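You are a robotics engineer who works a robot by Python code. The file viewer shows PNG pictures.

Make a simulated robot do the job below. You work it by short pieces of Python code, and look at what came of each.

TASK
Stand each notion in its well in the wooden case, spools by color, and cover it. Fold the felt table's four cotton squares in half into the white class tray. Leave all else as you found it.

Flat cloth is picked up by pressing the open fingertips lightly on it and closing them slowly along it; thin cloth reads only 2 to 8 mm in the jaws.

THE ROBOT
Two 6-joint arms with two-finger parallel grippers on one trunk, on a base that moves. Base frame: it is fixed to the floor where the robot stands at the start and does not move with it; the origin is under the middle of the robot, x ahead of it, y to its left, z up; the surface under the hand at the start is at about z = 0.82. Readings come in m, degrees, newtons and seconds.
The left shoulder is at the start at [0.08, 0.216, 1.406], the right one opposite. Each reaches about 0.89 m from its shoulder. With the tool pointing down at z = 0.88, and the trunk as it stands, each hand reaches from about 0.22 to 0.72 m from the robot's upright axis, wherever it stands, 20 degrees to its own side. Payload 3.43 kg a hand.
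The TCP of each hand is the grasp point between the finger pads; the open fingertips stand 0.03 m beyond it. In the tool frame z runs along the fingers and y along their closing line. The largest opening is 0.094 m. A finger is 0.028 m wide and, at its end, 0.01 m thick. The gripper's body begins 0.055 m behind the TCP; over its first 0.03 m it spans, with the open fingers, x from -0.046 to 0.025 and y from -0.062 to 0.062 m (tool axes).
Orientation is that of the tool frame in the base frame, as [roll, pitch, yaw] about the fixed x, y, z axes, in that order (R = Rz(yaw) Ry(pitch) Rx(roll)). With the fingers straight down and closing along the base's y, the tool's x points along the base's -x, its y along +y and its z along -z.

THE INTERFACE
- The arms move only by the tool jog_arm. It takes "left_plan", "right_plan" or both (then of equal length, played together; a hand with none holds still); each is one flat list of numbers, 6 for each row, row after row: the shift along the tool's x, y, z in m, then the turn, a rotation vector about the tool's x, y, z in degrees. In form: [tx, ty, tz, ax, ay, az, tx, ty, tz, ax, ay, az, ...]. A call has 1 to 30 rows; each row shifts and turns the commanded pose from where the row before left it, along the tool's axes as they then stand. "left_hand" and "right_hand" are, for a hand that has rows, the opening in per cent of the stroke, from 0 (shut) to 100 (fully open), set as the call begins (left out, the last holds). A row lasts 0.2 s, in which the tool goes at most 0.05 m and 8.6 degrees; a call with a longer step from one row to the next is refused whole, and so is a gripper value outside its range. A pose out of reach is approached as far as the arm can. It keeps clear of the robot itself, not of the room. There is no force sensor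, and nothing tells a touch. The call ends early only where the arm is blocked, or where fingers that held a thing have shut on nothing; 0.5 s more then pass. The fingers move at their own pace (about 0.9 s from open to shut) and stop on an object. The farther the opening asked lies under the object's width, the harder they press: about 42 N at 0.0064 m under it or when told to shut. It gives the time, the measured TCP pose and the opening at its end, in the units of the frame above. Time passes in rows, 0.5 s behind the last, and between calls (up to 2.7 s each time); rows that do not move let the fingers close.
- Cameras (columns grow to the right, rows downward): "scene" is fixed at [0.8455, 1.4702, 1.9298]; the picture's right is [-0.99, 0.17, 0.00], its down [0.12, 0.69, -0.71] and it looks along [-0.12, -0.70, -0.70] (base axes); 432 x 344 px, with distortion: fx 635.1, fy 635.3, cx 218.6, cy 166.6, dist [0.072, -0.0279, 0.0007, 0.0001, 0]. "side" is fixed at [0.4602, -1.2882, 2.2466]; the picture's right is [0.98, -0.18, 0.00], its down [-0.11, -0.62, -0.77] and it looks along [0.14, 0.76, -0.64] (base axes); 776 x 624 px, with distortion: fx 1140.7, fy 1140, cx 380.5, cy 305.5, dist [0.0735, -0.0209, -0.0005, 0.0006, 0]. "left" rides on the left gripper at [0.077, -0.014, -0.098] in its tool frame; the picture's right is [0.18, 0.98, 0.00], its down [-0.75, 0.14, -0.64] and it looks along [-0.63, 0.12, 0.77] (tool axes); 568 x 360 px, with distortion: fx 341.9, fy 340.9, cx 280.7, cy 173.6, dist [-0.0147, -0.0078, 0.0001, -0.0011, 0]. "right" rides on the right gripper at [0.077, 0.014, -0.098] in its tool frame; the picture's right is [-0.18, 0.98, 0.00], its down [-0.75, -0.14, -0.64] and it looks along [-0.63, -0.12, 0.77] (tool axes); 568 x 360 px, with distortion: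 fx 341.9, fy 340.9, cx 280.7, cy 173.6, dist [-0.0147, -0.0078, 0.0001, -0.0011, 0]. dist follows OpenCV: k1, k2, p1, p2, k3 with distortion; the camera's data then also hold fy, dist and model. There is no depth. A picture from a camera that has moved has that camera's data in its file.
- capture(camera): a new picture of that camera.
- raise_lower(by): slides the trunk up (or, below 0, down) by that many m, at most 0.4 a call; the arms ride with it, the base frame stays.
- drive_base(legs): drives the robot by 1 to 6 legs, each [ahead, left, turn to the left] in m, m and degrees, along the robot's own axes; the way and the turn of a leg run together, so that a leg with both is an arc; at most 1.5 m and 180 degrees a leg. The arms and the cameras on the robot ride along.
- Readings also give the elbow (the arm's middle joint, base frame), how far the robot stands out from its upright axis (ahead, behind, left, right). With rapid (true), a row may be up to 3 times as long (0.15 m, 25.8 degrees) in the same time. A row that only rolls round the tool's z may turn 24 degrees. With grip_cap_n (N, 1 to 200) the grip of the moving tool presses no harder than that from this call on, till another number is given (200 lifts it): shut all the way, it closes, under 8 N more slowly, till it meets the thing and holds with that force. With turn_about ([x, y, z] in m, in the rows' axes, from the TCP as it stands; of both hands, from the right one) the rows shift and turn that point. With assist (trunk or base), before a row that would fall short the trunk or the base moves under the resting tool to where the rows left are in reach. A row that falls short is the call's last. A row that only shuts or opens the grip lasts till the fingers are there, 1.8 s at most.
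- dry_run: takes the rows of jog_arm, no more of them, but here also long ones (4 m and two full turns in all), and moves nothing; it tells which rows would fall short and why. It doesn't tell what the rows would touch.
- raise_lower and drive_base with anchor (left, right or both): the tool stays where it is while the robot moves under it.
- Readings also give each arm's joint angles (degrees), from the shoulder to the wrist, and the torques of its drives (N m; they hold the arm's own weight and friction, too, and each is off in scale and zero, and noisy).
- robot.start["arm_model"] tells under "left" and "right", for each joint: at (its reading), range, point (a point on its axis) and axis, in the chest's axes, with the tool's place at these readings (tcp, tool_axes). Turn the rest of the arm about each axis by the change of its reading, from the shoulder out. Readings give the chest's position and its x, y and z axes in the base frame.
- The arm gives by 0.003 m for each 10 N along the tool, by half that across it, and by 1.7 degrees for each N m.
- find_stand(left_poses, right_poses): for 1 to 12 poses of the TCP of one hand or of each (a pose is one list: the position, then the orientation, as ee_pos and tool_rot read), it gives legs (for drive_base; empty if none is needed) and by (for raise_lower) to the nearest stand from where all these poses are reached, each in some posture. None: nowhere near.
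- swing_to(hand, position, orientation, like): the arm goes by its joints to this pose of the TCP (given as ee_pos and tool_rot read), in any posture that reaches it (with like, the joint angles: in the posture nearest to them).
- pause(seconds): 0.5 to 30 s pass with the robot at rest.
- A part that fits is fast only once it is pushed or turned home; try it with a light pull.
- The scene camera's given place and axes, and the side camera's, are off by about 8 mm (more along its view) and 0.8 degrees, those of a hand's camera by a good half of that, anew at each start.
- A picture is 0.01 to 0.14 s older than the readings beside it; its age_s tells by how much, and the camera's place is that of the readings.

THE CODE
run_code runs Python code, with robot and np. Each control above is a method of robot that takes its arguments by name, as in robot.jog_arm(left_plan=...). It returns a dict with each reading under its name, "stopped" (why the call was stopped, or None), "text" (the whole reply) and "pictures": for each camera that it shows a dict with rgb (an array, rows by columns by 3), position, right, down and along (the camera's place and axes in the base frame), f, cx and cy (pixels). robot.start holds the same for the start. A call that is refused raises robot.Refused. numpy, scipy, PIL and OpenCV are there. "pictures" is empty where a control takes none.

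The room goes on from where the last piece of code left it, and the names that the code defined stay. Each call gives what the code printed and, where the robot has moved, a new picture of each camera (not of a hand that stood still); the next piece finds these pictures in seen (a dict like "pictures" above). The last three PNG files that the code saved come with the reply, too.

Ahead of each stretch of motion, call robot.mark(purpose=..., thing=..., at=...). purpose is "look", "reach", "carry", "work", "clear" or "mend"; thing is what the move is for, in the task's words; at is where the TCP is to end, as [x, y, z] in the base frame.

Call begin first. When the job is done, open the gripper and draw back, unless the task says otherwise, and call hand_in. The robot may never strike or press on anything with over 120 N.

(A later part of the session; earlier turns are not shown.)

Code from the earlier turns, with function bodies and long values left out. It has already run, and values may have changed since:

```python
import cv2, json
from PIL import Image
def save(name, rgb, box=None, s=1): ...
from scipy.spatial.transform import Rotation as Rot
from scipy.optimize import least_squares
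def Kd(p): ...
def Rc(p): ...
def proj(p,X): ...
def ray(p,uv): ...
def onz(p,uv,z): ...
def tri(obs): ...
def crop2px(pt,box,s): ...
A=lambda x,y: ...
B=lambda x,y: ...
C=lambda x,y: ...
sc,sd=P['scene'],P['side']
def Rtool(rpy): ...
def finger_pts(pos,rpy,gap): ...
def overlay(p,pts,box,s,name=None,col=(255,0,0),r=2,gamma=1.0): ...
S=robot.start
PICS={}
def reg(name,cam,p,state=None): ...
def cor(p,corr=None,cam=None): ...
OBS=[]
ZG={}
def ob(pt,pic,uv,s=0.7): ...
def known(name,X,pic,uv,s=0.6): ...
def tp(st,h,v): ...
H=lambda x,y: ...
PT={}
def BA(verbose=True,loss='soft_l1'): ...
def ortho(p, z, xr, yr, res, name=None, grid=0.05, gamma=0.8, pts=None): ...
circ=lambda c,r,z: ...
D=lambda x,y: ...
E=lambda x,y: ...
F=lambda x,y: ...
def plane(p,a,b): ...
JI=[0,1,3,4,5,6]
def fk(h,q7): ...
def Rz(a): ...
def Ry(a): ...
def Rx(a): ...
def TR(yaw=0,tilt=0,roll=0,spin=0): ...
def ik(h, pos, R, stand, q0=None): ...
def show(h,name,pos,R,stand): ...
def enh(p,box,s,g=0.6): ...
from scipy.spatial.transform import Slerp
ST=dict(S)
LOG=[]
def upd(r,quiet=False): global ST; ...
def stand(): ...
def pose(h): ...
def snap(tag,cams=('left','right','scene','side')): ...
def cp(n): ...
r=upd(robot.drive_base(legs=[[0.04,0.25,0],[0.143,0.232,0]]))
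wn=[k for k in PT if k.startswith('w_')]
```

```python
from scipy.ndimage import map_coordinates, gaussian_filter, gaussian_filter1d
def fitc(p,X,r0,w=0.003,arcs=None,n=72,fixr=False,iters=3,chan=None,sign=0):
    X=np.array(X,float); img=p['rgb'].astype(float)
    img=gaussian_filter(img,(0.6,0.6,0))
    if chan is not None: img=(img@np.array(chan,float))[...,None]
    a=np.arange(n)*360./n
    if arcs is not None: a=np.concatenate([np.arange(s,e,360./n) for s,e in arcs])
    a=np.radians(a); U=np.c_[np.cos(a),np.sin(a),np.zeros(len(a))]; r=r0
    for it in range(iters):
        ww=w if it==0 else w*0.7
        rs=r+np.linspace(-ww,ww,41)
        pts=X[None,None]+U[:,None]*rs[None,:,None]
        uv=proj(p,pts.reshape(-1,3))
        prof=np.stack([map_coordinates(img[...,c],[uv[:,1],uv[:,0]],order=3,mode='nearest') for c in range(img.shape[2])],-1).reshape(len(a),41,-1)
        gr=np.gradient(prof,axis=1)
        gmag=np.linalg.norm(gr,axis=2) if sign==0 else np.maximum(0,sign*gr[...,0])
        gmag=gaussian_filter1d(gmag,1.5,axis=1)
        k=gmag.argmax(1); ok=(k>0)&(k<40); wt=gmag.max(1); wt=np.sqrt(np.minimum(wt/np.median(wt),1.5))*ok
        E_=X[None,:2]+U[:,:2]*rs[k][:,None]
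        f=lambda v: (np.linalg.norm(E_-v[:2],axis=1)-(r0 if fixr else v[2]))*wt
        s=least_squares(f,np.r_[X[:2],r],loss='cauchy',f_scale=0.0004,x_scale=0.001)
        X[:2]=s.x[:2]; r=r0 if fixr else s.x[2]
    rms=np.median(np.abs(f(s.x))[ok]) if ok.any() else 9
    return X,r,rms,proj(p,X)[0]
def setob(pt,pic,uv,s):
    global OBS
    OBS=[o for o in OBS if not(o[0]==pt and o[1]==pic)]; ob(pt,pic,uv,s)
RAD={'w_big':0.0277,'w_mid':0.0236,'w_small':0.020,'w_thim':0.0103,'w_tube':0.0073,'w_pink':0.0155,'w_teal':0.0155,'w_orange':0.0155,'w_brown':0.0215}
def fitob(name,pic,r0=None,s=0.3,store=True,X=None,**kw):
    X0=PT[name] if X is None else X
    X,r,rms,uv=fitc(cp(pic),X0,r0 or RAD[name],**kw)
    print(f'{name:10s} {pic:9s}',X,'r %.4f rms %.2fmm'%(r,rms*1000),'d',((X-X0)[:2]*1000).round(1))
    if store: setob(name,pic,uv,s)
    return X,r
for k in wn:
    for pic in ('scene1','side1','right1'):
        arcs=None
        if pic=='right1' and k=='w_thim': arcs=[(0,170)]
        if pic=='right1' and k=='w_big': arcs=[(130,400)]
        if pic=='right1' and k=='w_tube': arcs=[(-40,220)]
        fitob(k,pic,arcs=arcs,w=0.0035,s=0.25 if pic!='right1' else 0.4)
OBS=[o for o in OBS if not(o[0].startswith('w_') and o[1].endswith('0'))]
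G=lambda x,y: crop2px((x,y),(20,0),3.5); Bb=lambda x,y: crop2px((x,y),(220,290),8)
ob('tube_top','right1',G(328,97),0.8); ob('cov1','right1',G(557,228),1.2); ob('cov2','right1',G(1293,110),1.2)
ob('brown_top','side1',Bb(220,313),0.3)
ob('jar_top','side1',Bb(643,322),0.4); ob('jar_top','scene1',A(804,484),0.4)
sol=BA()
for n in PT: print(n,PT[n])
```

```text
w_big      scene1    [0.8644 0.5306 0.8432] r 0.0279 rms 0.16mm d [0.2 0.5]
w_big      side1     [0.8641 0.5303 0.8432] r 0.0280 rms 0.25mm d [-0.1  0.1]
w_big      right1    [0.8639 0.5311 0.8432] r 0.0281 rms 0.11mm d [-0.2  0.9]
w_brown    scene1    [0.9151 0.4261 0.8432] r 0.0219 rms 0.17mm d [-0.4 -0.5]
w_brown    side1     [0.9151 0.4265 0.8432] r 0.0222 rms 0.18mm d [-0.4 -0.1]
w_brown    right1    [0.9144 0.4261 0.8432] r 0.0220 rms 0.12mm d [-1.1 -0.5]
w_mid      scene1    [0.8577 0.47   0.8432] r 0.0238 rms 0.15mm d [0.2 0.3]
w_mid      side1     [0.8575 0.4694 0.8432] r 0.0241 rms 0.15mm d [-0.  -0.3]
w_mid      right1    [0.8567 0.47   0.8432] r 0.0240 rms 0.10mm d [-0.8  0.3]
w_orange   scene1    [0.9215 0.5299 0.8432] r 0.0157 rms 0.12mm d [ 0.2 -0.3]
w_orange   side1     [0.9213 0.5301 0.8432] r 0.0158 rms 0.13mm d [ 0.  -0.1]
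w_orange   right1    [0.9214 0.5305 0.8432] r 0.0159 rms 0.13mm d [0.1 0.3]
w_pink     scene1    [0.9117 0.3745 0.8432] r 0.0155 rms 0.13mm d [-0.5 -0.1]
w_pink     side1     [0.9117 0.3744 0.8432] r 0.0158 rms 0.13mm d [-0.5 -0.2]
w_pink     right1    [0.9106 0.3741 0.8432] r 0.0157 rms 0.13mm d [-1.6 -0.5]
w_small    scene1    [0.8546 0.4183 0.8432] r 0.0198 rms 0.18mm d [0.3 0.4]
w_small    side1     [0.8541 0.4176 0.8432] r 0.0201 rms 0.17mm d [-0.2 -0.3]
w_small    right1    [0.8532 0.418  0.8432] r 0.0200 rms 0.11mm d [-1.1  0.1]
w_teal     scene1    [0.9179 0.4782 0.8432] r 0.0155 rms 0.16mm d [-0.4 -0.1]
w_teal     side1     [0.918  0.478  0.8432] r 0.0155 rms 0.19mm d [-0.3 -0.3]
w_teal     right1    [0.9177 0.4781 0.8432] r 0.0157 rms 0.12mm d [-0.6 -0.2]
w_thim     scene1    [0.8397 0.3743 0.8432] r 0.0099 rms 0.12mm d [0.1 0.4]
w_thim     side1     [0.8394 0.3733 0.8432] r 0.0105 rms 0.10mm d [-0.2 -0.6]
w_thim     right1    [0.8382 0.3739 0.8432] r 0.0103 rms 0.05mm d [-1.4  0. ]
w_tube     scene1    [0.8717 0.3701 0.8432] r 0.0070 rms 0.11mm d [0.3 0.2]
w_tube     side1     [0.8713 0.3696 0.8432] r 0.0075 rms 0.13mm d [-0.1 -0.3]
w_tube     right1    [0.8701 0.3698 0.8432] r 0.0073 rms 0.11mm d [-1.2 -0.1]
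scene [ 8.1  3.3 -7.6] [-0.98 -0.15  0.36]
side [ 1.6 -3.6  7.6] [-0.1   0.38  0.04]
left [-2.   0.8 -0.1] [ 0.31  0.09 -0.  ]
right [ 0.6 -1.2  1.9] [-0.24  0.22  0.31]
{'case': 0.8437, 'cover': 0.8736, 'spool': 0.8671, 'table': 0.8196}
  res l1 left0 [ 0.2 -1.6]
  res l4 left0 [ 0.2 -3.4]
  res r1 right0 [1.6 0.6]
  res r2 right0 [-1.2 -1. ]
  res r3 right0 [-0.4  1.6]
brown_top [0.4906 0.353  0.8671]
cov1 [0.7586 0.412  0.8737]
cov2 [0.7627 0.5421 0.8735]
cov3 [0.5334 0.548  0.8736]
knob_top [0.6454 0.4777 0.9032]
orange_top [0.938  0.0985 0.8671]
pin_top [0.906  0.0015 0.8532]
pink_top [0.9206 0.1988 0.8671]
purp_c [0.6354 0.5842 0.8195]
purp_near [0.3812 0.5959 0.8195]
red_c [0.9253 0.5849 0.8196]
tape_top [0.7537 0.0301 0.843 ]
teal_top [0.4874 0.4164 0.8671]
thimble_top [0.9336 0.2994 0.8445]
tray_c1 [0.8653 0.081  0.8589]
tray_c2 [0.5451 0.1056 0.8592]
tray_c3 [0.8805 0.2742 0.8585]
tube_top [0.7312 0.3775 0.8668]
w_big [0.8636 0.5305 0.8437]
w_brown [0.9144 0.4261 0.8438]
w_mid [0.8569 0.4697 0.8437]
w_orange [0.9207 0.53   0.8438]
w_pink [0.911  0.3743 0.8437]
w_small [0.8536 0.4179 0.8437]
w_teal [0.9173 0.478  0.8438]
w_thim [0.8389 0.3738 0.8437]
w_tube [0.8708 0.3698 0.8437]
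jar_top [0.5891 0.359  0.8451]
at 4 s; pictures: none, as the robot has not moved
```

```python
for k,r0 in (('brown_top',0.0095),('teal_top',0.0095),('pink_top',0.0095),('orange_top',0.0095)):
    for pic in ('scene1','side1'): fitob(k,pic,r0=r0,w=0.002,store=False)
for pic in ('scene1','side1'):
    far=[(-100,100)] 
    fitob('jar_top',pic,r0=0.018,w=0.003,store=False,arcs=[(170,370)] if pic=='scene1' else [(-10,190)])
    fitob('tape_top',pic,r0=0.022,w=0.003,store=False,arcs=[(170,370)] if pic=='scene1' else [(-10,190)])

def densify(P0,R0_,wps,blend):
    pts=[np.array(P0,float)]+[np.array(w[0],float) for w in wps]; Rs=[R0_]+[w[1] for w in wps]
    vs=[(w[2] if len(w)>2 else 0.22) for w in wps]
    L=[max(np.linalg.norm(pts[i+1]-pts[i]),0.33*np.linalg.norm(Rot.from_matrix(Rs[i].T@Rs[i+1]).as_rotvec()),1e-6) for i in range(len(wps))]
    cum=np.r_[0,np.cumsum(L)]; s=np.linspace(0,cum[-1],max(50,int(cum[-1]/0.0005)))
    Pd=np.stack([np.interp(s,cum,np.array(pts)[:,k]) for k in range(3)],1)
    Rd=Slerp(cum,Rot.from_matrix(np.array(Rs)))(s)
    for i in range(1,len(pts)-1):
        b0=min(blend,L[i-1]*0.5); b1=min(blend,L[i]*0.5)
        if b0<1e-4 or b1<1e-4: continue
        a=pts[i]+(pts[i-1]-pts[i])*b0/L[i-1]; c=pts[i]+(pts[i+1]-pts[i])*b1/L[i]
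        m=(s>=cum[i]-b0)&(s<=cum[i]+b1); t=((s[m]-cum[i]+b0)/(b0+b1))[:,None]
        Pd[m]=(1-t)**2*a+2*t*(1-t)*pts[i]+t*t*c
    V=np.array(vs)[np.clip(np.searchsorted(cum,s,side='right')-1,0,len(vs)-1)]
    return Pd,Rd,V
def timed(Pd,Rd,V,acc=0.5):
    ds=np.maximum(np.maximum(np.linalg.norm(np.diff(Pd,axis=0),axis=1),0.33*(Rd[:-1].inv()*Rd[1:]).magnitude()),1e-9)
    v=V.astype(float).copy(); v[0]=min(v[0],0.03); v[-1]=min(v[-1],0.015)
    for i in range(len(ds)): v[i+1]=min(v[i+1],np.sqrt(v[i]**2+2*acc*ds[i]))
    for i in range(len(ds)-1,-1,-1): v[i]=min(v[i],np.sqrt(v[i+1]**2+2*acc*ds[i]))
    return np.r_[0,np.cumsum(ds/(0.5*(v[:-1]+v[1:])))]
def traj(P0,R0_,wps,blend=0.04,n=None):
    Pd,Rd,V=densify(P0,R0_,wps,blend); T=timed(Pd,Rd,V)
    n=n or max(1,int(np.ceil(T[-1]/0.2)))
    tt=np.linspace(0,T[-1],n+1)
    return np.stack([np.interp(tt,T,Pd[:,k]) for k in range(3)],1), Slerp(T,Rd)(np.clip(tt,0,T[-1])).as_matrix()
def rows(Ps,Rs):
    return np.array([np.r_[Rs[i].T@(Ps[i+1]-Ps[i]),np.degrees(Rot.from_matrix(Rs[i].T@Rs[i+1]).as_rotvec())] for i in range(len(Ps)-1)])
CMD={}
def cur(h): return CMD.get(h) or pose(h)
def check(h,Ps,Rs,st=None):
    q=np.array(ST[h+'_joint angles']) if st is None else None; worst=0; elz=9; qs=[]; els=[]
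    for p_,R_ in zip(Ps,Rs):
        q,e,el,wr,sh=ik(h,p_,R_,st or stand(),q); worst=max(worst,e); qs.append(q[JI]); els.append(el)
    qs=np.array(qs); els=np.array(els); k=els[:,2].argmin()
    print(f'{h}: {len(Ps)-1} rows, ik err {worst:.4f}, lowest elbow',els[k].round(2),'q min',qs.min(0).round(0),'max',qs.max(0).round(0),'max step',np.abs(np.diff(qs,axis=0)).max().round(0))
    return worst
def play(T,lh=None,rh=None,cap=None,quiet=False,**kw):
    n=max(len(v[0])-1 for v in T.values()); RW={}
    for h,(Ps,Rs) in T.items():
        w=rows(Ps,Rs); RW[h]=np.vstack([w,np.zeros((n-len(w),6))])
    for a in range(0,n,30):
        args={h+'_plan':[float(x) for x in RW[h][a:a+30].ravel()] for h in RW}
        if lh is not None: args['left_hand']=float(lh)
        if rh is not None: args['right_hand']=float(rh)
        if cap is not None: args['grip_cap_n']=cap
        r=robot.jog_arm(**args,**kw); upd(r,quiet or a+30<n)
        if r['stopped']:
            print('STOPPED',r['stopped']); CMD.clear(); return r
    for h,(Ps,Rs) in T.items():
        CMD[h]=(Ps[-1],Rs[-1]); p_,R_=pose(h)
        print('   ',h,'err mm',((p_-Ps[-1])*1000).round(1),'deg',np.degrees(Rot.from_matrix(R_@Rs[-1].T).as_rotvec()).round(2))
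    return r
def move(left=None,right=None,lh=None,rh=None,cap=None,blend=0.04,dry=False,sync=False,**kw):
    W={h:w for h,w in (('left',left),('right',right)) if w is not None}
    T={h:traj(*cur(h),w,blend) for h,w in W.items()}
    if sync:
        n=max(len(v[0])-1 for v in T.values()); T={h:traj(*cur(h),w,blend,n) for h,w in W.items()}
    bad=max(check(h,*T[h]) for h in T)
    if dry: return T
    assert bad<0.003,'out of reach'
    return play(T,lh,rh,cap,**kw)
def grip(left=None,right=None,cap=None):
    T={h:(np.array([cur(h)[0]]*2),np.array([cur(h)[1]]*2)) for h,v in (('left',left),('right',right)) if v is not None}
    return play(T,left,right,cap)
def pct(w): return 100*w/0.094
UP=np.array([0,0,1.])
def tcp_for(pt,R,dz=0.03,dx=0.0): return np.array(pt,float)-dz*R[:,2]-dx*R[:,0]   # pt = point on the finger centre line dz beyond the TCP
st=list(stand()); st[3]=1.32
for n,xy,z,yaw in [('brown',PT['brown_top'],0.85,-25),('teal',PT['teal_top'],0.85,-20),('wb',PT['w_brown'],0.862,-20),('wb hi',PT['w_brown'],0.93,-20),('wt',PT['w_teal'],0.862,-20)]:
    R=TR(yaw,25); show('left',n,tcp_for([xy[0],xy[1],z],R),R,st)
    show('left',n+' pre',tcp_for([xy[0],xy[1],z+0.07],R),R,st)
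```

```text
brown_top  scene1    [0.4916 0.3526 0.8671] r 0.0100 rms 0.14mm d [ 1.  -0.4]
brown_top  side1     [0.4907 0.3529 0.8671] r 0.0106 rms 0.12mm d [ 0.1 -0.2]
teal_top   scene1    [0.4872 0.4166 0.8671] r 0.0097 rms 0.12mm d [-0.2  0.3]
teal_top   side1     [0.4864 0.4167 0.8671] r 0.0105 rms 0.21mm d [-1.   0.3]
pink_top   scene1    [0.9206 0.1988 0.8671] r 0.0095 rms 9000.00mm d [0. 0.]
pink_top   side1     [0.9213 0.1982 0.8671] r 0.0098 rms 0.37mm d [ 0.8 -0.6]
orange_top scene1    [0.9357 0.0998 0.8671] r 0.0065 rms 0.15mm d [-2.4  1.3]
orange_top side1     [0.939  0.0992 0.8671] r 0.0110 rms 0.28mm d [1.  0.8]
jar_top    scene1    [0.5893 0.3588 0.8451] r 0.0180 rms 0.09mm d [ 0.2 -0.2]
tape_top   scene1    [0.7498 0.0255 0.843 ] r 0.0196 rms 0.39mm d [-3.9 -4.6]
jar_top    side1     [0.5884 0.3593 0.8451] r 0.0184 rms 0.28mm d [-0.7  0.4]
tape_top   side1     [0.7535 0.0286 0.843 ] r 0.0229 rms 0.11mm d [-0.2 -1.4]
left  brown      err 0.0000 q [-67.  -0. 116. -17. -97.  37.] elbow [0.28 0.67 0.96] wrist [0.4   0.395 1.063]
left  brown pre  err 0.0000 q [ -67.    5.  124.  -17. -109.   33.] elbow [0.29 0.64 0.96] wrist [0.4   0.395 1.133]
left  teal       err 0.0000 q [-63.  -9. 125. -17. -97.  39.] elbow [0.26 0.72 0.96] wrist [0.394 0.45  1.063]
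left  teal pre   err 0.0000 q [ -63.   -3.  133.  -18. -111.   34.] elbow [0.28 0.69 0.96] wrist [0.394 0.45  1.133]
left  wb         err 0.0000 q [-24.  45.  48.  -2. -69.   4.] elbow [0.53 0.59 1.09] wrist [0.821 0.46  1.075]
left  wb pre     err 0.0000 q [-24.  46.  59.  -2. -80.   4.] elbow [0.53 0.59 1.1 ] wrist [0.821 0.46  1.145]
left  wb hi      err 0.0000 q [-24.  46.  59.  -2. -80.   4.] elbow [0.53 0.59 1.1 ] wrist [0.821 0.46  1.143]
left  wb hi pre  err 0.0000 q [-24.  49.  65.  -2. -90.   4.] elbow [0.54 0.58 1.11] wrist [0.821 0.46  1.213]
left  wt         err 0.0001 q [-19.  41.  56.   0. -72.  -1.] elbow [0.52 0.62 1.07] wrist [0.824 0.512 1.075]
left  wt pre     err 0.0000 q [-19.  43.  65.   0. -83.  -1.] elbow [0.53 0.61 1.08] wrist [0.824 0.512 1.145]
at 4 s; pictures: none, as the robot has not moved
```

```python
def in_tool(pic,uv,axis,val):
    p=cp(pic); o=p['tR'].T@(p['position']-p['tp']); v=ray(p,uv)@p['tR']
    return o+v*((val-o[axis])/v[:,axis])[:,None]
pts=[H(*x) for x in [(427,177),(390,167),(360,173),(322,230),(305,249),(262,254),(213,318),(160,378),(82,478),(50,485),(0,545),(185,500),(262,550)]]
print(in_tool('left0',pts,0,0.014).round(4))
i1=overlay(cp('scene1'),None,(88,78,128,185),10,gamma=.7); 
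i2=overlay(cp('side1'),None,(470,315,540,475),6.6875,gamma=.7)
Image.fromarray(np.hstack([i1,i2[:i1.shape[0]]])).save('a.png')
```

```text
[[ 0.014  -0.0484  0.0286]
 [ 0.014  -0.0544  0.0298]
 [ 0.014  -0.0578  0.0261]
 [ 0.014  -0.0573  0.0075]
 [ 0.014  -0.0576  0.002 ]
 [ 0.014  -0.062  -0.0008]
 [ 0.014  -0.0616 -0.0158]
 [ 0.014  -0.0621 -0.0274]
 [ 0.014  -0.0618 -0.0426]
 [ 0.014  -0.0639 -0.0439]
 [ 0.014  -0.0639 -0.0511]
 [ 0.014  -0.0524 -0.0436]
 [ 0.014  -0.0439 -0.0483]]
at 4 s; pictures: a.png
```

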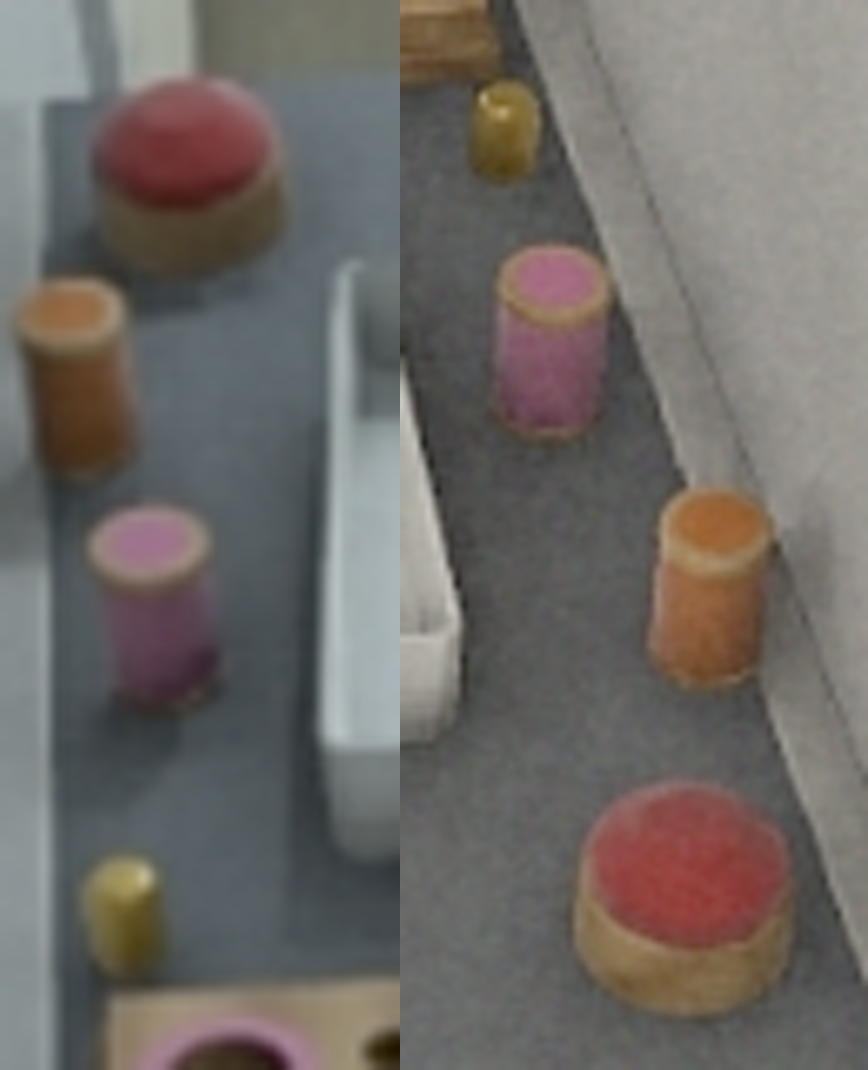

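```python
DZ=0.086
Rb=TR(-25,25); gb=tcp_for([0.4909,0.3529,0.851],Rb)
preb=gb-0.045*Rb[:,2]+0.012*UP
Rp=TR(-18,22); gp=tcp_for([0.906,0.0015,0.832],Rp,dx=0.005)
prep=gp-0.06*Rp[:,2]+0.012*UP
robot.mark(purpose='reach',thing='brown spool',at=[float(x) for x in preb])
r=move(left=[(preb+DZ*UP,Rb)],right=[(prep+DZ*UP,Rp)],lh=pct(0.05),rh=pct(0.08),sync=True)
r=upd(robot.raise_lower(by=-DZ)); CMD.clear()
print(preb,prep)
snap('2')
```

```text
left: 17 rows, ik err 0.0130, lowest elbow [0.28 0.71 1.04] q min [ -69.  -18.   96.  -18. -115.  -42.] max [  42.   17.  141.    6. -107.   36.] max step 11.0
right: 17 rows, ik err 0.0000, lowest elbow [0.47 0.29 1.11] q min [ -23.   29.   62.   -2. -110.   -6.] max [ 24.  42.  85.   2. -82.  23.] max step 4.0
Traceback (most recent call last):
  File "code15", line 8, in <module>
    r=move(left=[(preb+DZ*UP,Rb)],right=[(prep+DZ*UP,Rp)],lh=pct(0.05),rh=pct(0.08),sync=True)
  File "code13", line 69, in move
    assert bad<0.003,'out of reach'
           ^^^^^^^^^
AssertionError: out of reach
at 4 s; pictures: none, as the robot has not moved
```

```python
via=(np.array([0.575,0.66,0.975]),TR(-8,16))
robot.mark(purpose='reach',thing='brown spool',at=[float(x) for x in preb])
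r=move(left=[via,(preb+DZ*UP,Rb)],right=[(prep+DZ*UP,Rp)],lh=pct(0.05),rh=pct(0.08),sync=True,blend=0.15)
r=upd(robot.raise_lower(by=-DZ)); CMD.clear()
print(preb,prep)
snap('2')
```

```text
left: 17 rows, ik err 0.0000, lowest elbow [0.27 0.7  1.04] q min [ -69.  -14.   96.  -18. -115.  -42.] max [  42.   17.  136.    4. -104.   36.] max step 10.0
right: 17 rows, ik err 0.0000, lowest elbow [0.47 0.29 1.11] q min [ -23.   29.   62.   -2. -110.   -6.] max [ 24.  42.  85.   2. -82.  23.] max step 4.0
t 8.1 stopped None base [0.1856, 0.4884, -0.7] chest [0.1871, 0.4868, 1.4062]
  left [0.4844, 0.4243, 1.0085] [-180.0, 23.1, 158.4] gap 0.0504 q [-60.0, -4.9, 0.0, 130.6, -14.8, -106.7, 32.0]
  right [0.8715, 0.0341, 1.0139] [179.8, 20.8, 163.1] gap 0.08 q [21.6, 40.3, 0.0, 65.8, 2.0, -85.4, -4.9]
    left err mm [22.2 58.  -8.5] deg [0.75 1.75 3.4 ]
    right err mm [-6.8 23.6 -1.4] deg [0.54 1.09 1.17]
t 9.7 stopped None base [0.1857, 0.4884, -0.7] chest [0.1868, 0.4872, 1.3202]
  left [0.4842, 0.4243, 0.9233] [-179.9, 23.1, 158.4] gap 0.0504 q [-60.0, -4.8, 0.0, 130.7, -14.8, -106.8, 32.0]
  right [0.8711, 0.0346, 0.9287] [179.8, 20.8, 163.1] gap 0.08 q [21.6, 40.2, 0.0, 66.0, 2.0, -85.5, -4.9]
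[0.4622 0.3663 0.931 ] [0.8783 0.0105 0.9293]
at 10 s; pictures: scene, right, left, side
```

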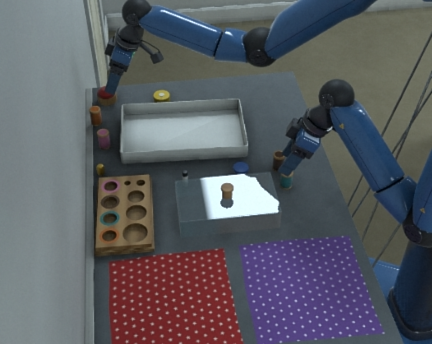

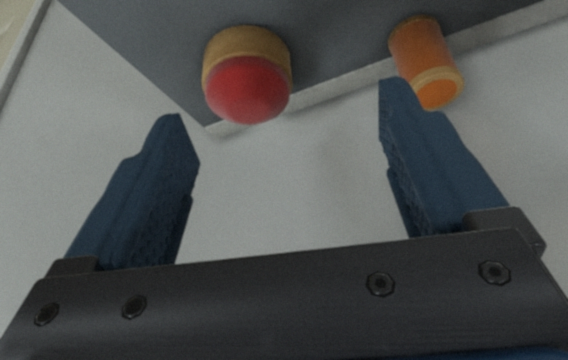

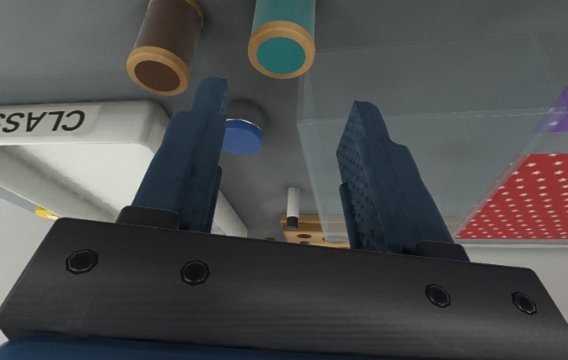

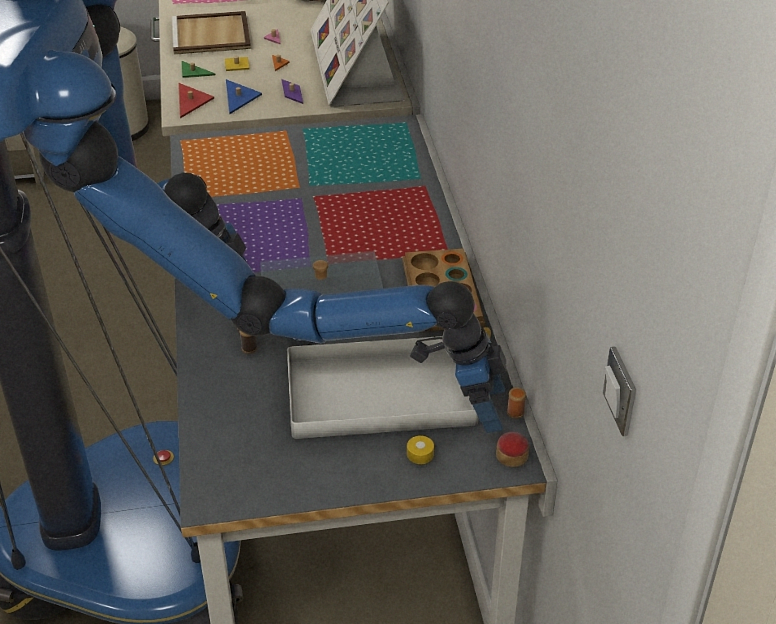

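```python
print(LOG[-2]['text']); print(LOG[-1]['text'])
p0=(np.array(LOG[0]['left_ee_pos']),Rtool(LOG[0]['left_tool_rot']))
Ps,Rs=traj(*p0,[via,(preb+DZ*UP,Rb)],0.15,17); print(Ps[-5:]); print(np.linalg.norm(np.diff(Ps,axis=0),axis=1))
p0=(np.array(LOG[0]['right_ee_pos']),Rtool(LOG[0]['right_tool_rot']))
Ps,Rs=traj(*p0,[(prep+DZ*UP,Rp)],0.15,17); print(Ps[-5:])
```

```text
time_s: 8.1
left_ee_pos: [0.4844, 0.4243, 1.0085]
left_tool_rot: [-180.0, 23.1, 158.4]
left_finger_gap: 0.0504
left_joint angles: [-60.0, -4.9, 0.0, 130.6, -14.8, -106.7, 32.0]
left_joint torques: [-0.84, 8.81, -0.5, 5.37, -0.14, 0.18, -0.08]
left_elbow: [0.271, 0.697, 1.042]
left hand out of reach, approached as far as the arm can: row 15 (row 15: the arm would meet the robot's body; short by 0.02 m and 1.0 degrees)
right_ee_pos: [0.8715, 0.0341, 1.0139]
right_tool_rot: [179.8, 20.8, 163.1]
right_finger_gap: 0.08
right_joint angles: [21.6, 40.3, 0.0, 65.8, 2.0, -85.4, -4.9]
right_joint torques: [-0.4, 20.14, -0.3, 6.03, -0.03, 0.36, 0.14]
right_elbow: [0.509, 0.173, 1.154]
left joints allow a turn about the tool's z of: [200.0, -140.0]
right joints allow a turn about the tool's z of: [170.0, -160.0]
trunk travel left (down, up): [-0.738, 0.102]
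robot x, y, heading: [0.1856, 0.4884, -0.7]
stands out: [0.72, 0.39, 0.35, 0.51]
chest position: [0.1871, 0.4868, 1.4062]
chest axes: [[1.0, -0.0062, -0.0003], [0.0062, 1.0, 0.0004], [0.0003, -0.0004, 1.0]]
time_s: 9.7
left_ee_pos: [0.4842, 0.4243, 0.9233]
left_tool_rot: [-179.9, 23.1, 158.4]
left_finger_gap: 0.0504
left_joint angles: [-60.0, -4.8, 0.0, 130.7, -14.8, -106.8, 32.0]
left_joint torques: [-0.32, 8.03, -0.64, 5.33, -0.04, 0.22, -0.1]
left_elbow: [0.271, 0.697, 0.956]
right_ee_pos: [0.8711, 0.0346, 0.9287]
right_tool_rot: [179.8, 20.8, 163.1]
right_finger_gap: 0.08
right_joint angles: [21.6, 40.2, 0.0, 66.0, 2.0, -85.5, -4.9]
right_joint torques: [-0.44, 20.53, -0.75, 6.54, 0.05, 0.48, 0.12]
right_elbow: [0.509, 0.173, 1.067]
trunk travel left (down, up): [-0.652, 0.188]
robot x, y, heading: [0.1857, 0.4884, -0.7]
stands out: [0.72, 0.39, 0.35, 0.5]
chest position: [0.1868, 0.4872, 1.3202]
chest axes: [[1.0, -0.0061, 0.0], [0.0061, 1.0, 0.0001], [0.0, -0.0001, 1.0]]
[[0.5091 0.4883 0.9995]
 [0.4936 0.4481 1.0053]
 [0.4782 0.4079 1.011 ]
 [0.4667 0.3781 1.0153]
 [0.4622 0.3663 1.017 ]]
[0.0157 0.0352 0.0435 0.0435 0.0435 0.0435 0.0435 0.0435 0.0435 0.0435 0.0435 0.0435 0.0435 0.0435 0.0434 0.0323 0.0127]
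[[0.8571 0.0974 1.0104]
 [0.8649 0.0655 1.0122]
 [0.872  0.0365 1.0138]
 [0.8765 0.0181 1.0149]
 [0.8783 0.0105 1.0153]]
at 10 s; pictures: none, as the robot has not moved
```

```python
def dryrun(T,show=True):
    n=max(len(v[0])-1 for v in T.values()); args={}
    step=int(np.ceil(n/30))
    for h,(Ps,Rs) in T.items():
        idx=np.minimum(np.r_[np.arange(0,n,step),n],len(Ps)-1)
        args[h+'_plan']=[float(x) for x in rows(Ps[idx],Rs[idx]).ravel()]
    r=robot.dry_run(**args)
    if show: print('DRY:',r['text'])
    return r
for k in ('teal_top','brown_top'):
    fitob(k,'left2',r0=0.0098,w=0.003,s=0.6)
    fitob(k,'left2',r0=0.0138,w=0.002,store=False,arcs=[(-90,90)])
fitob('jar_top','left2',r0=0.018,w=0.003,s=0.6,arcs=[(-20,200)])
fitob('orange_top','right2',r0=0.0098,w=0.003,store=False)
Rt=TR(0,25); gt=tcp_for([0.4870,0.4166,0.851],Rt)
T=move(left=[(gt+0.03*UP-0.01*Rt[:,2],Rt,0.12),(gt,Rt,0.06)],dry=True); r=dryrun(T); print(r.keys())
overlay(cp('left2'),[PT['teal_top'],PT['brown_top'],PT['jar_top'],PT['tube_top'],PT['cov1'],PT['cov3']]+[PT[k] for k in wn],(100,0,420,260),4,'a.png',gamma=.75)
overlay(cp('right2'),[PT['pin_top'],PT['orange_top']],(170,0,490,160),4,'b.png',gamma=.75)
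```

```text
teal_top   left2     [0.4864 0.4173 0.8671] r 0.0111 rms 0.01mm d [-1.   0.9]
teal_top   left2     [0.4857 0.4173 0.8671] r 0.0150 rms 0.06mm d [-1.7  1. ]
brown_top  left2     [0.4909 0.3525 0.8671] r 0.0111 rms 0.10mm d [ 0.3 -0.6]
brown_top  left2     [0.4905 0.3527 0.8671] r 0.0148 rms 0.06mm d [-0.1 -0.4]
jar_top    left2     [0.5876 0.3594 0.8451] r 0.0192 rms 0.21mm d [-1.6  0.4]
orange_top right2    [0.9396 0.0984 0.8671] r 0.0112 rms 0.14mm d [ 1.5 -0. ]
left: 9 rows, ik err 0.0000, lowest elbow [0.27 0.7  0.96] q min [ -67.   -5.  121.  -25. -110.   32.] max [ -60.   -3.  131.  -15. -105.   59.] max step 4.0
DRY: left hand would fall short: row 2, 3, 4, 5, 6, 7 (row 2: the arm would meet the robot's body; short by 0.003 m and 4.0 degrees; no clear posture reaches the last pose from here; it does with the base -0.1 m ahead and 0.0 to the left; it does with the tool turned by [-14.0, 0.0, -6.0] degrees about the base axes; with assist the robot looks for a place from which the rows are in reach)
dict_keys(['stopped', 'text', 'left hand would fall short', 'pictures'])
at 10 s; pictures: scene, side, a.png, b.png
```

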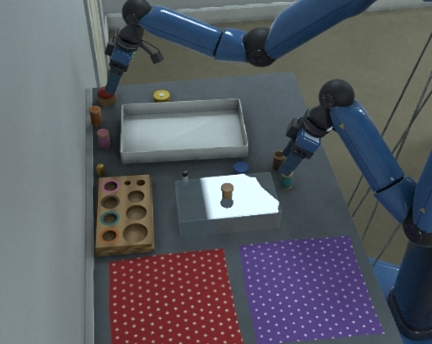

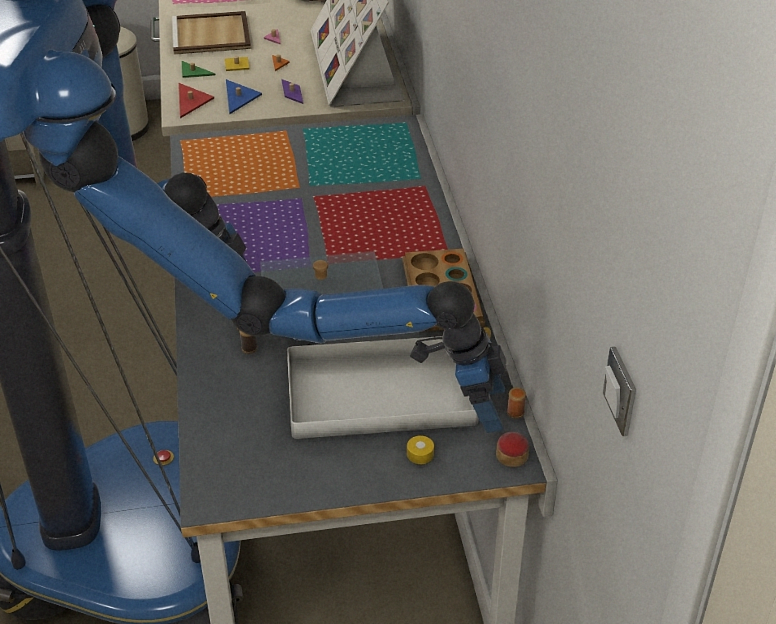

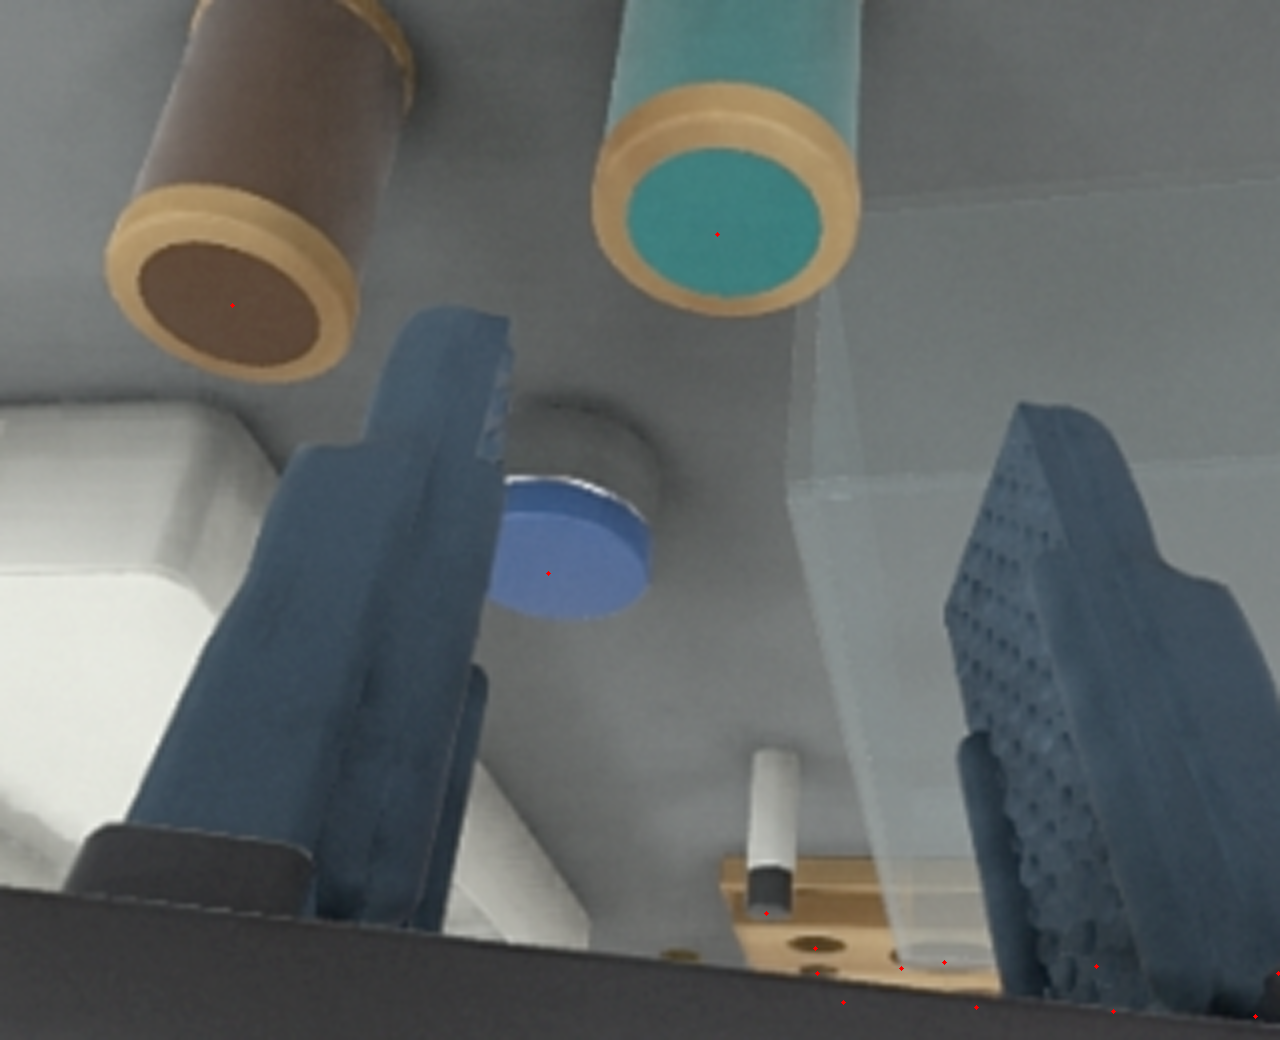

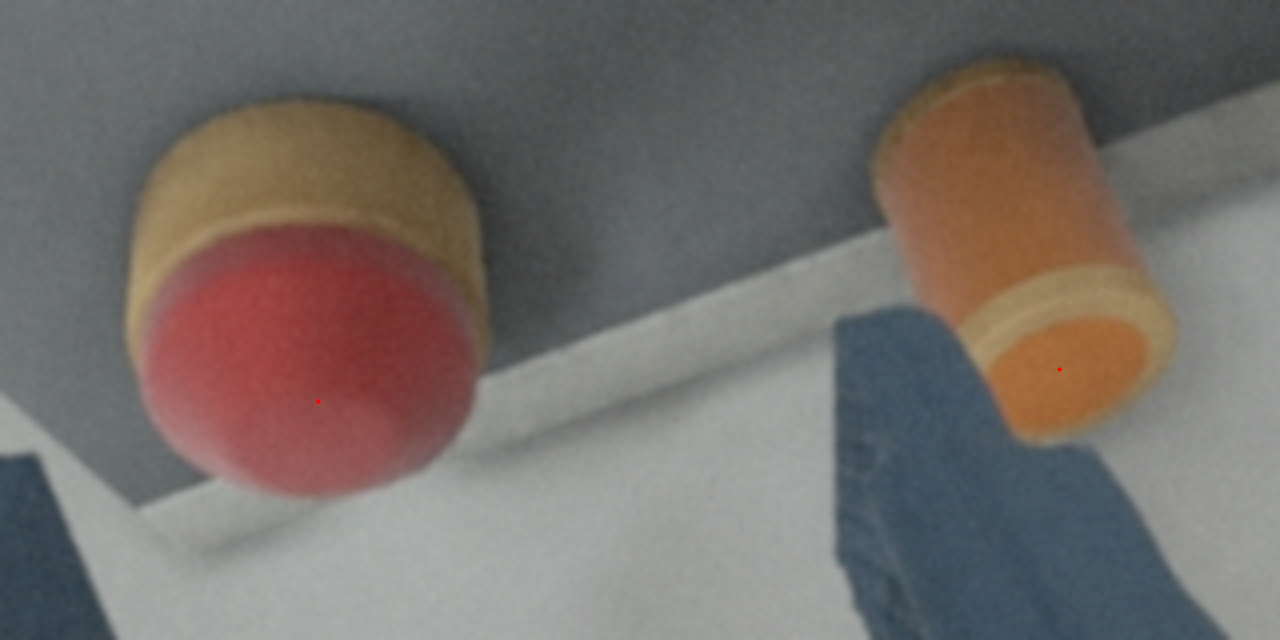

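```python
def dry_poses(h,poses):
    Ps=np.array([cur(h)[0]]+[p for p,R in poses]); Rs=np.array([cur(h)[1]]+[R for p,R in poses])
    r=robot.dry_run(**{h+'_plan':[float(x) for x in rows(Ps,Rs).ravel()]})
    return r['text']
for nm,xy in (('teal',(0.4866,0.4171)),('brown',(0.4909,0.3526))):
  for yaw in (-22,-35,-45,-55,-70):
    for tilt in (22,26):
        R=TR(yaw,tilt); g_=tcp_for([*xy,0.851],R)
        q,e,el,wr,sh=ik('left',g_,R,stand())
        t=dry_poses('left',[(g_+0.05*UP,R),(g_,R),(g_+0.05*UP,R)])
        print(nm,yaw,tilt,q[JI].round(0),el.round(3),t[:120])
```

```text
teal -22 22 [ -61.   -8.  125.  -14. -100.   35.] [0.262 0.713 0.956] left hand would fall short: row 1 (row 1: the arm would meet the robot's body; short by 0.01 m and 1.0 degrees; the last
teal -22 26 [-63. -10. 126. -17. -96.  37.] [0.256 0.726 0.957] left hand would fall short: row 1, 2 (row 1: the arm would meet the robot's body; short by 0.011 m and 3.0 degrees; no c
teal -35 22 [-58.  -9. 127.  -8. -97.  20.] [0.256 0.722 0.957] every row is in reach
teal -35 26 [-59. -12. 128. -10. -92.  22.] [0.248 0.736 0.958] every row is in reach
teal -45 22 [-55. -10. 127.  -4. -95.   9.] [0.252 0.725 0.957] every row is in reach
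teal -45 26 [-55. -13. 128.  -5. -90.   9.] [0.242 0.739 0.959] every row is in reach
teal -55 22 [-51. -10. 127.   1. -95.  -3.] [0.25  0.724 0.957] every row is in reach
teal -55 26 [-51. -13. 129.   2. -90.  -3.] [0.239 0.738 0.959] every row is in reach
teal -70 22 [-47.  -9. 127.   8. -97. -20.] [0.252 0.719 0.957] every row is in reach
teal -70 26 [-45. -12. 128.  10. -92. -22.] [0.24  0.73  0.958] every row is in reach
brown -22 22 [ -66.    2.  115.  -15. -100.   39.] [0.287 0.66  0.959] left hand would fall short: row 1, 2, 3 (row 1: the arm would meet the robot's body; short by 0.068 m and 2.0 degrees; n
brown -22 26 [-67.  -0. 116. -18. -97.  40.] [0.281 0.671 0.958] left hand would fall short: row 1, 2, 3 (row 1: the arm would meet the robot's body; short by 0.067 m and 2.0 degrees; n
brown -35 22 [-63.  -0. 117. -10. -97.  25.] [0.284 0.671 0.958] left hand would fall short: row 1, 2, 3 (row 1: the arm would meet the robot's body; short by 0.066 m and 14.0 degrees; 
brown -35 26 [-64.  -3. 119. -12. -93.  26.] [0.276 0.684 0.957] left hand would fall short: row 1, 2, 3 (row 1: the arm would meet the robot's body; short by 0.064 m and 14.0 degrees; 
brown -45 22 [-60.  -1. 118.  -6. -96.  14.] [0.282 0.676 0.957] left hand would fall short: row 1, 2, 3 (row 1: the arm would meet the robot's body; short by 0.061 m and 23.0 degrees; 
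brown -45 26 [-61.  -4. 120.  -7. -91.  15.] [0.274 0.691 0.956] left hand would fall short: row 1, 2, 3 (row 1: the arm would meet the robot's body; short by 0.061 m and 23.0 degrees; 
brown -55 22 [-58.  -2. 119.  -1. -95.   3.] [0.282 0.679 0.957] left hand would fall short: row 1, 3 (row 1: the arm would meet the robot's body; short by 0.007 m and 3.0 degrees; the 
brown -55 26 [-58.  -4. 120.  -1. -90.   3.] [0.273 0.694 0.956] every row is in reach
brown -70 22 [-54.  -1. 118.   6. -96. -14.] [0.285 0.678 0.957] every row is in reach
brown -70 26 [-53.  -4. 120.   7. -91. -15.] [0.276 0.692 0.956] every row is in reach
at 10 s; pictures: scene, side
```

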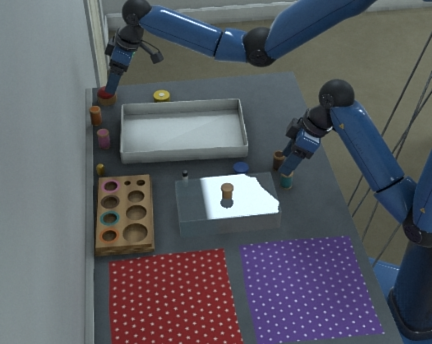

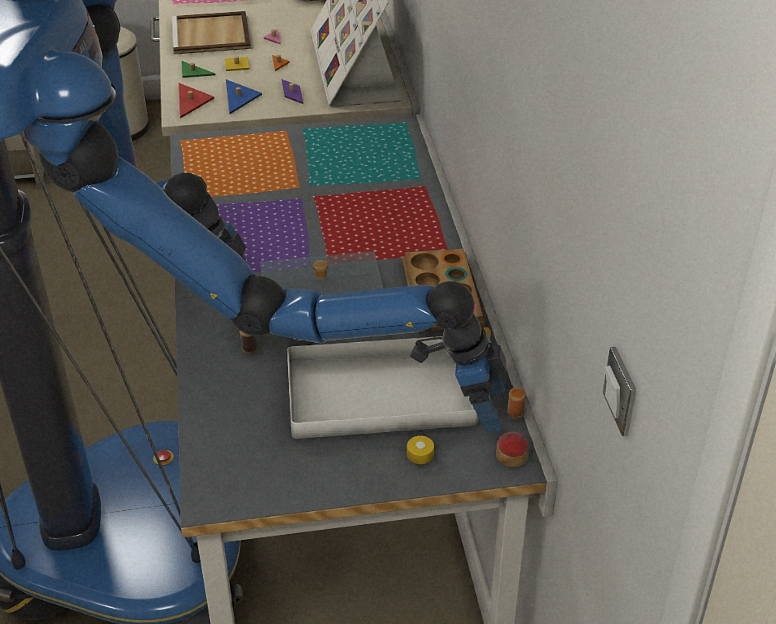

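```python
L2=lambda x,y: crop2px((x,y),(100,0),4)
ob('cov4','left2',L2(788,486),1.2); ob('cov4','scene0',A(951,508),0.5); ZG['cov4']='cover'
ob('tube_top','left2',L2(770,913),1.0); ob('w_thim','left2',L2(818,944),0.8); ob('thimble_top','left2',L2(679,962),5)
OBS=[o for o in OBS if not(o[0]=='thimble_top' and o[1]=='left2')]
fitob('orange_top','right2',r0=0.011,w=0.002,s=0.7,arcs=[(-30,240)])
setob('brown_top','left0',fitc(cp('left0'),PT['brown_top'],0.011,w=0.003)[3],0.6)
sol=BA(); print({k:PT[k] for k in('teal_top','brown_top','cov4','orange_top','jar_top','w_teal')})
def move(left=None,right=None,lh=None,rh=None,cap=None,blend=0.04,dry=False,sync=False,**kw):
    W={h:w for h,w in (('left',left),('right',right)) if w is not None}
    T={h:traj(*cur(h),w,blend) for h,w in W.items()}
    if sync:
        n=max(len(v[0])-1 for v in T.values()); T={h:traj(*cur(h),w,blend,n) for h,w in W.items()}
    bad=max(check(h,*T[h]) for h in T)
    d=dryrun(T,False)['text']
    if dry: print(d); return T
    assert 'fall short' not in d,d
    r=play(T,lh,rh,cap,**kw)
    for l in r['text'].split('\n'):
        if 'reach' in l or 'block' in l: print('!!',l); CMD.clear()
    return r
Rt=TR(-38,25); gt=tcp_for([PT['teal_top'][0],PT['teal_top'][1],0.851],Rt)
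robot.mark(purpose='reach',thing='teal spool',at=[float(x) for x in gt])
r=move(left=[(gt+0.032*UP,Rt,0.12),(gt,Rt,0.06)],lh=pct(0.044),blend=0.01)
snap('3',('left',))
fitob('teal_top','left3',r0=0.011,w=0.003,store=False)
```

```text
orange_top right2    [0.9398 0.0982 0.8671] r 0.0114 rms 0.15mm d [ 1.8 -0.3]
scene [ 8.8  3.7 -9. ] [-0.98 -0.12  0.37]
side [ 2.3 -4.7  6.7] [-0.07  0.39  0.05]
left [-3.   0.5  1.5] [ 0.41 -0.13 -0.43]
right [ 0.4 -1.6  2.2] [-0.15  0.11  0.34]
{'case': 0.8434, 'cover': 0.8732, 'spool': 0.8672, 'table': 0.8194}
  res purp_near scene0 [-1.4 -0.7]
  res l1 left0 [-0.8 -2.1]
  res l2 left0 [ 1.6 -1.2]
  res l4 left0 [-0.5 -3.1]
  res r1 right0 [1.6 1.2]
  res r2 right0 [-1.8 -0.7]
  res r3 right0 [-0.9  1.9]
  res cov1 right1 [ 1.2 -1. ]
{'teal_top': array([0.4872, 0.4171, 0.8671]), 'brown_top': array([0.4911, 0.353 , 0.8673]), 'cov4': array([0.5289, 0.4175, 0.8732]), 'orange_top': array([0.9389, 0.0983, 0.8673]), 'jar_top': array([0.5891, 0.3593, 0.8444]), 'w_teal': array([0.9177, 0.4784, 0.8435])}
left: 8 rows, ik err 0.0000, lowest elbow [0.27 0.7  0.96] q min [ -60.  -12.  128.  -15. -107.   17.] max [-57.  -5. 132.  -8. -92.  32.] max step 3.0
t 12.3 stopped None base [0.1856, 0.4884, -0.7] chest [0.187, 0.4872, 1.3201]
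  left [0.4776, 0.4261, 0.878] [-179.9, 25.2, 142.2] gap 0.0444 q [-57.4, -11.9, 0.0, 127.9, -8.2, -92.0, 17.8]
  right [0.8711, 0.0347, 0.9279] [179.8, 20.8, 163.1] gap 0.08 q [21.6, 40.2, 0.0, 65.9, 2.0, -85.4, -4.9]
    left err mm [ 0.4  1.2 -0.2] deg [-0.19 -0.1   0.16]
teal_top   left3     [0.4879 0.4168 0.8671] r 0.0111 rms 0.09mm d [ 0.7 -0.3]
at 12 s; pictures: scene, left, side
```

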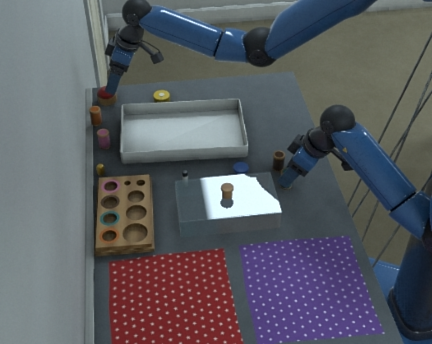

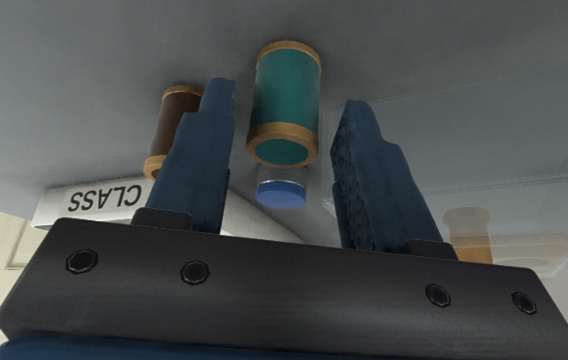

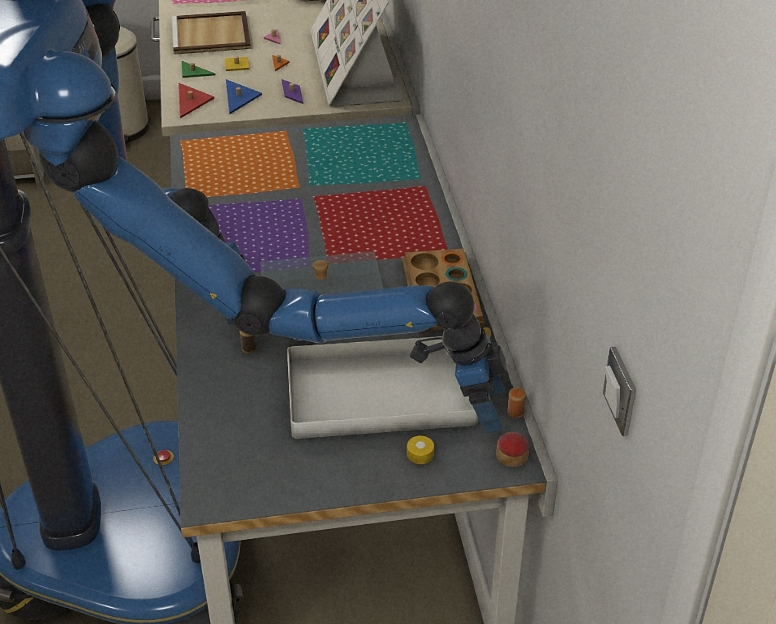

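```python
setob('teal_top','left3',fitc(cp('left3'),PT['teal_top'],0.011,w=0.002)[3],0.8)
r=grip(left=0,cap=15)
snap('4',('left',))
X,_=fitob('teal_top','left4',r0=0.011,w=0.003,store=False)
p,R=pose('left'); print('top in tool',R.T@(X-p))
def ring(c,r,n=48,axis=None):
    a=np.linspace(0,2*np.pi,n,endpoint=False); return np.array(c)+r*np.c_[np.cos(a),np.sin(a),np.zeros(n)]
Xb=np.array([X[0],X[1],0.8195])
overlay(cp('left4'),np.vstack([ring(X,0.011),ring(X,0.0145),ring(Xb,0.0145)]),(200,20,380,200),6,'a.png',gamma=.75)
```

```text
t 14.1 stopped None base [0.1856, 0.4884, -0.7] chest [0.1869, 0.4873, 1.3201]
  left [0.4774, 0.426, 0.878] [-179.9, 25.2, 142.2] gap 0.029 q [-57.4, -11.9, 0.0, 127.8, -8.2, -92.0, 17.8]
  right [0.871, 0.0347, 0.928] [179.8, 20.8, 163.1] gap 0.08 q [21.6, 40.2, 0.0, 65.9, 2.0, -85.4, -4.9]
    left err mm [ 0.2  1.1 -0.2] deg [-0.19 -0.1   0.16]
teal_top   left4     [0.4885 0.417  0.8671] r 0.0110 rms 0.10mm d [ 1.3 -0.1]
top in tool [-0.0083 -0.0003  0.0159]
at 14 s; pictures: scene, left, side, a.png
```

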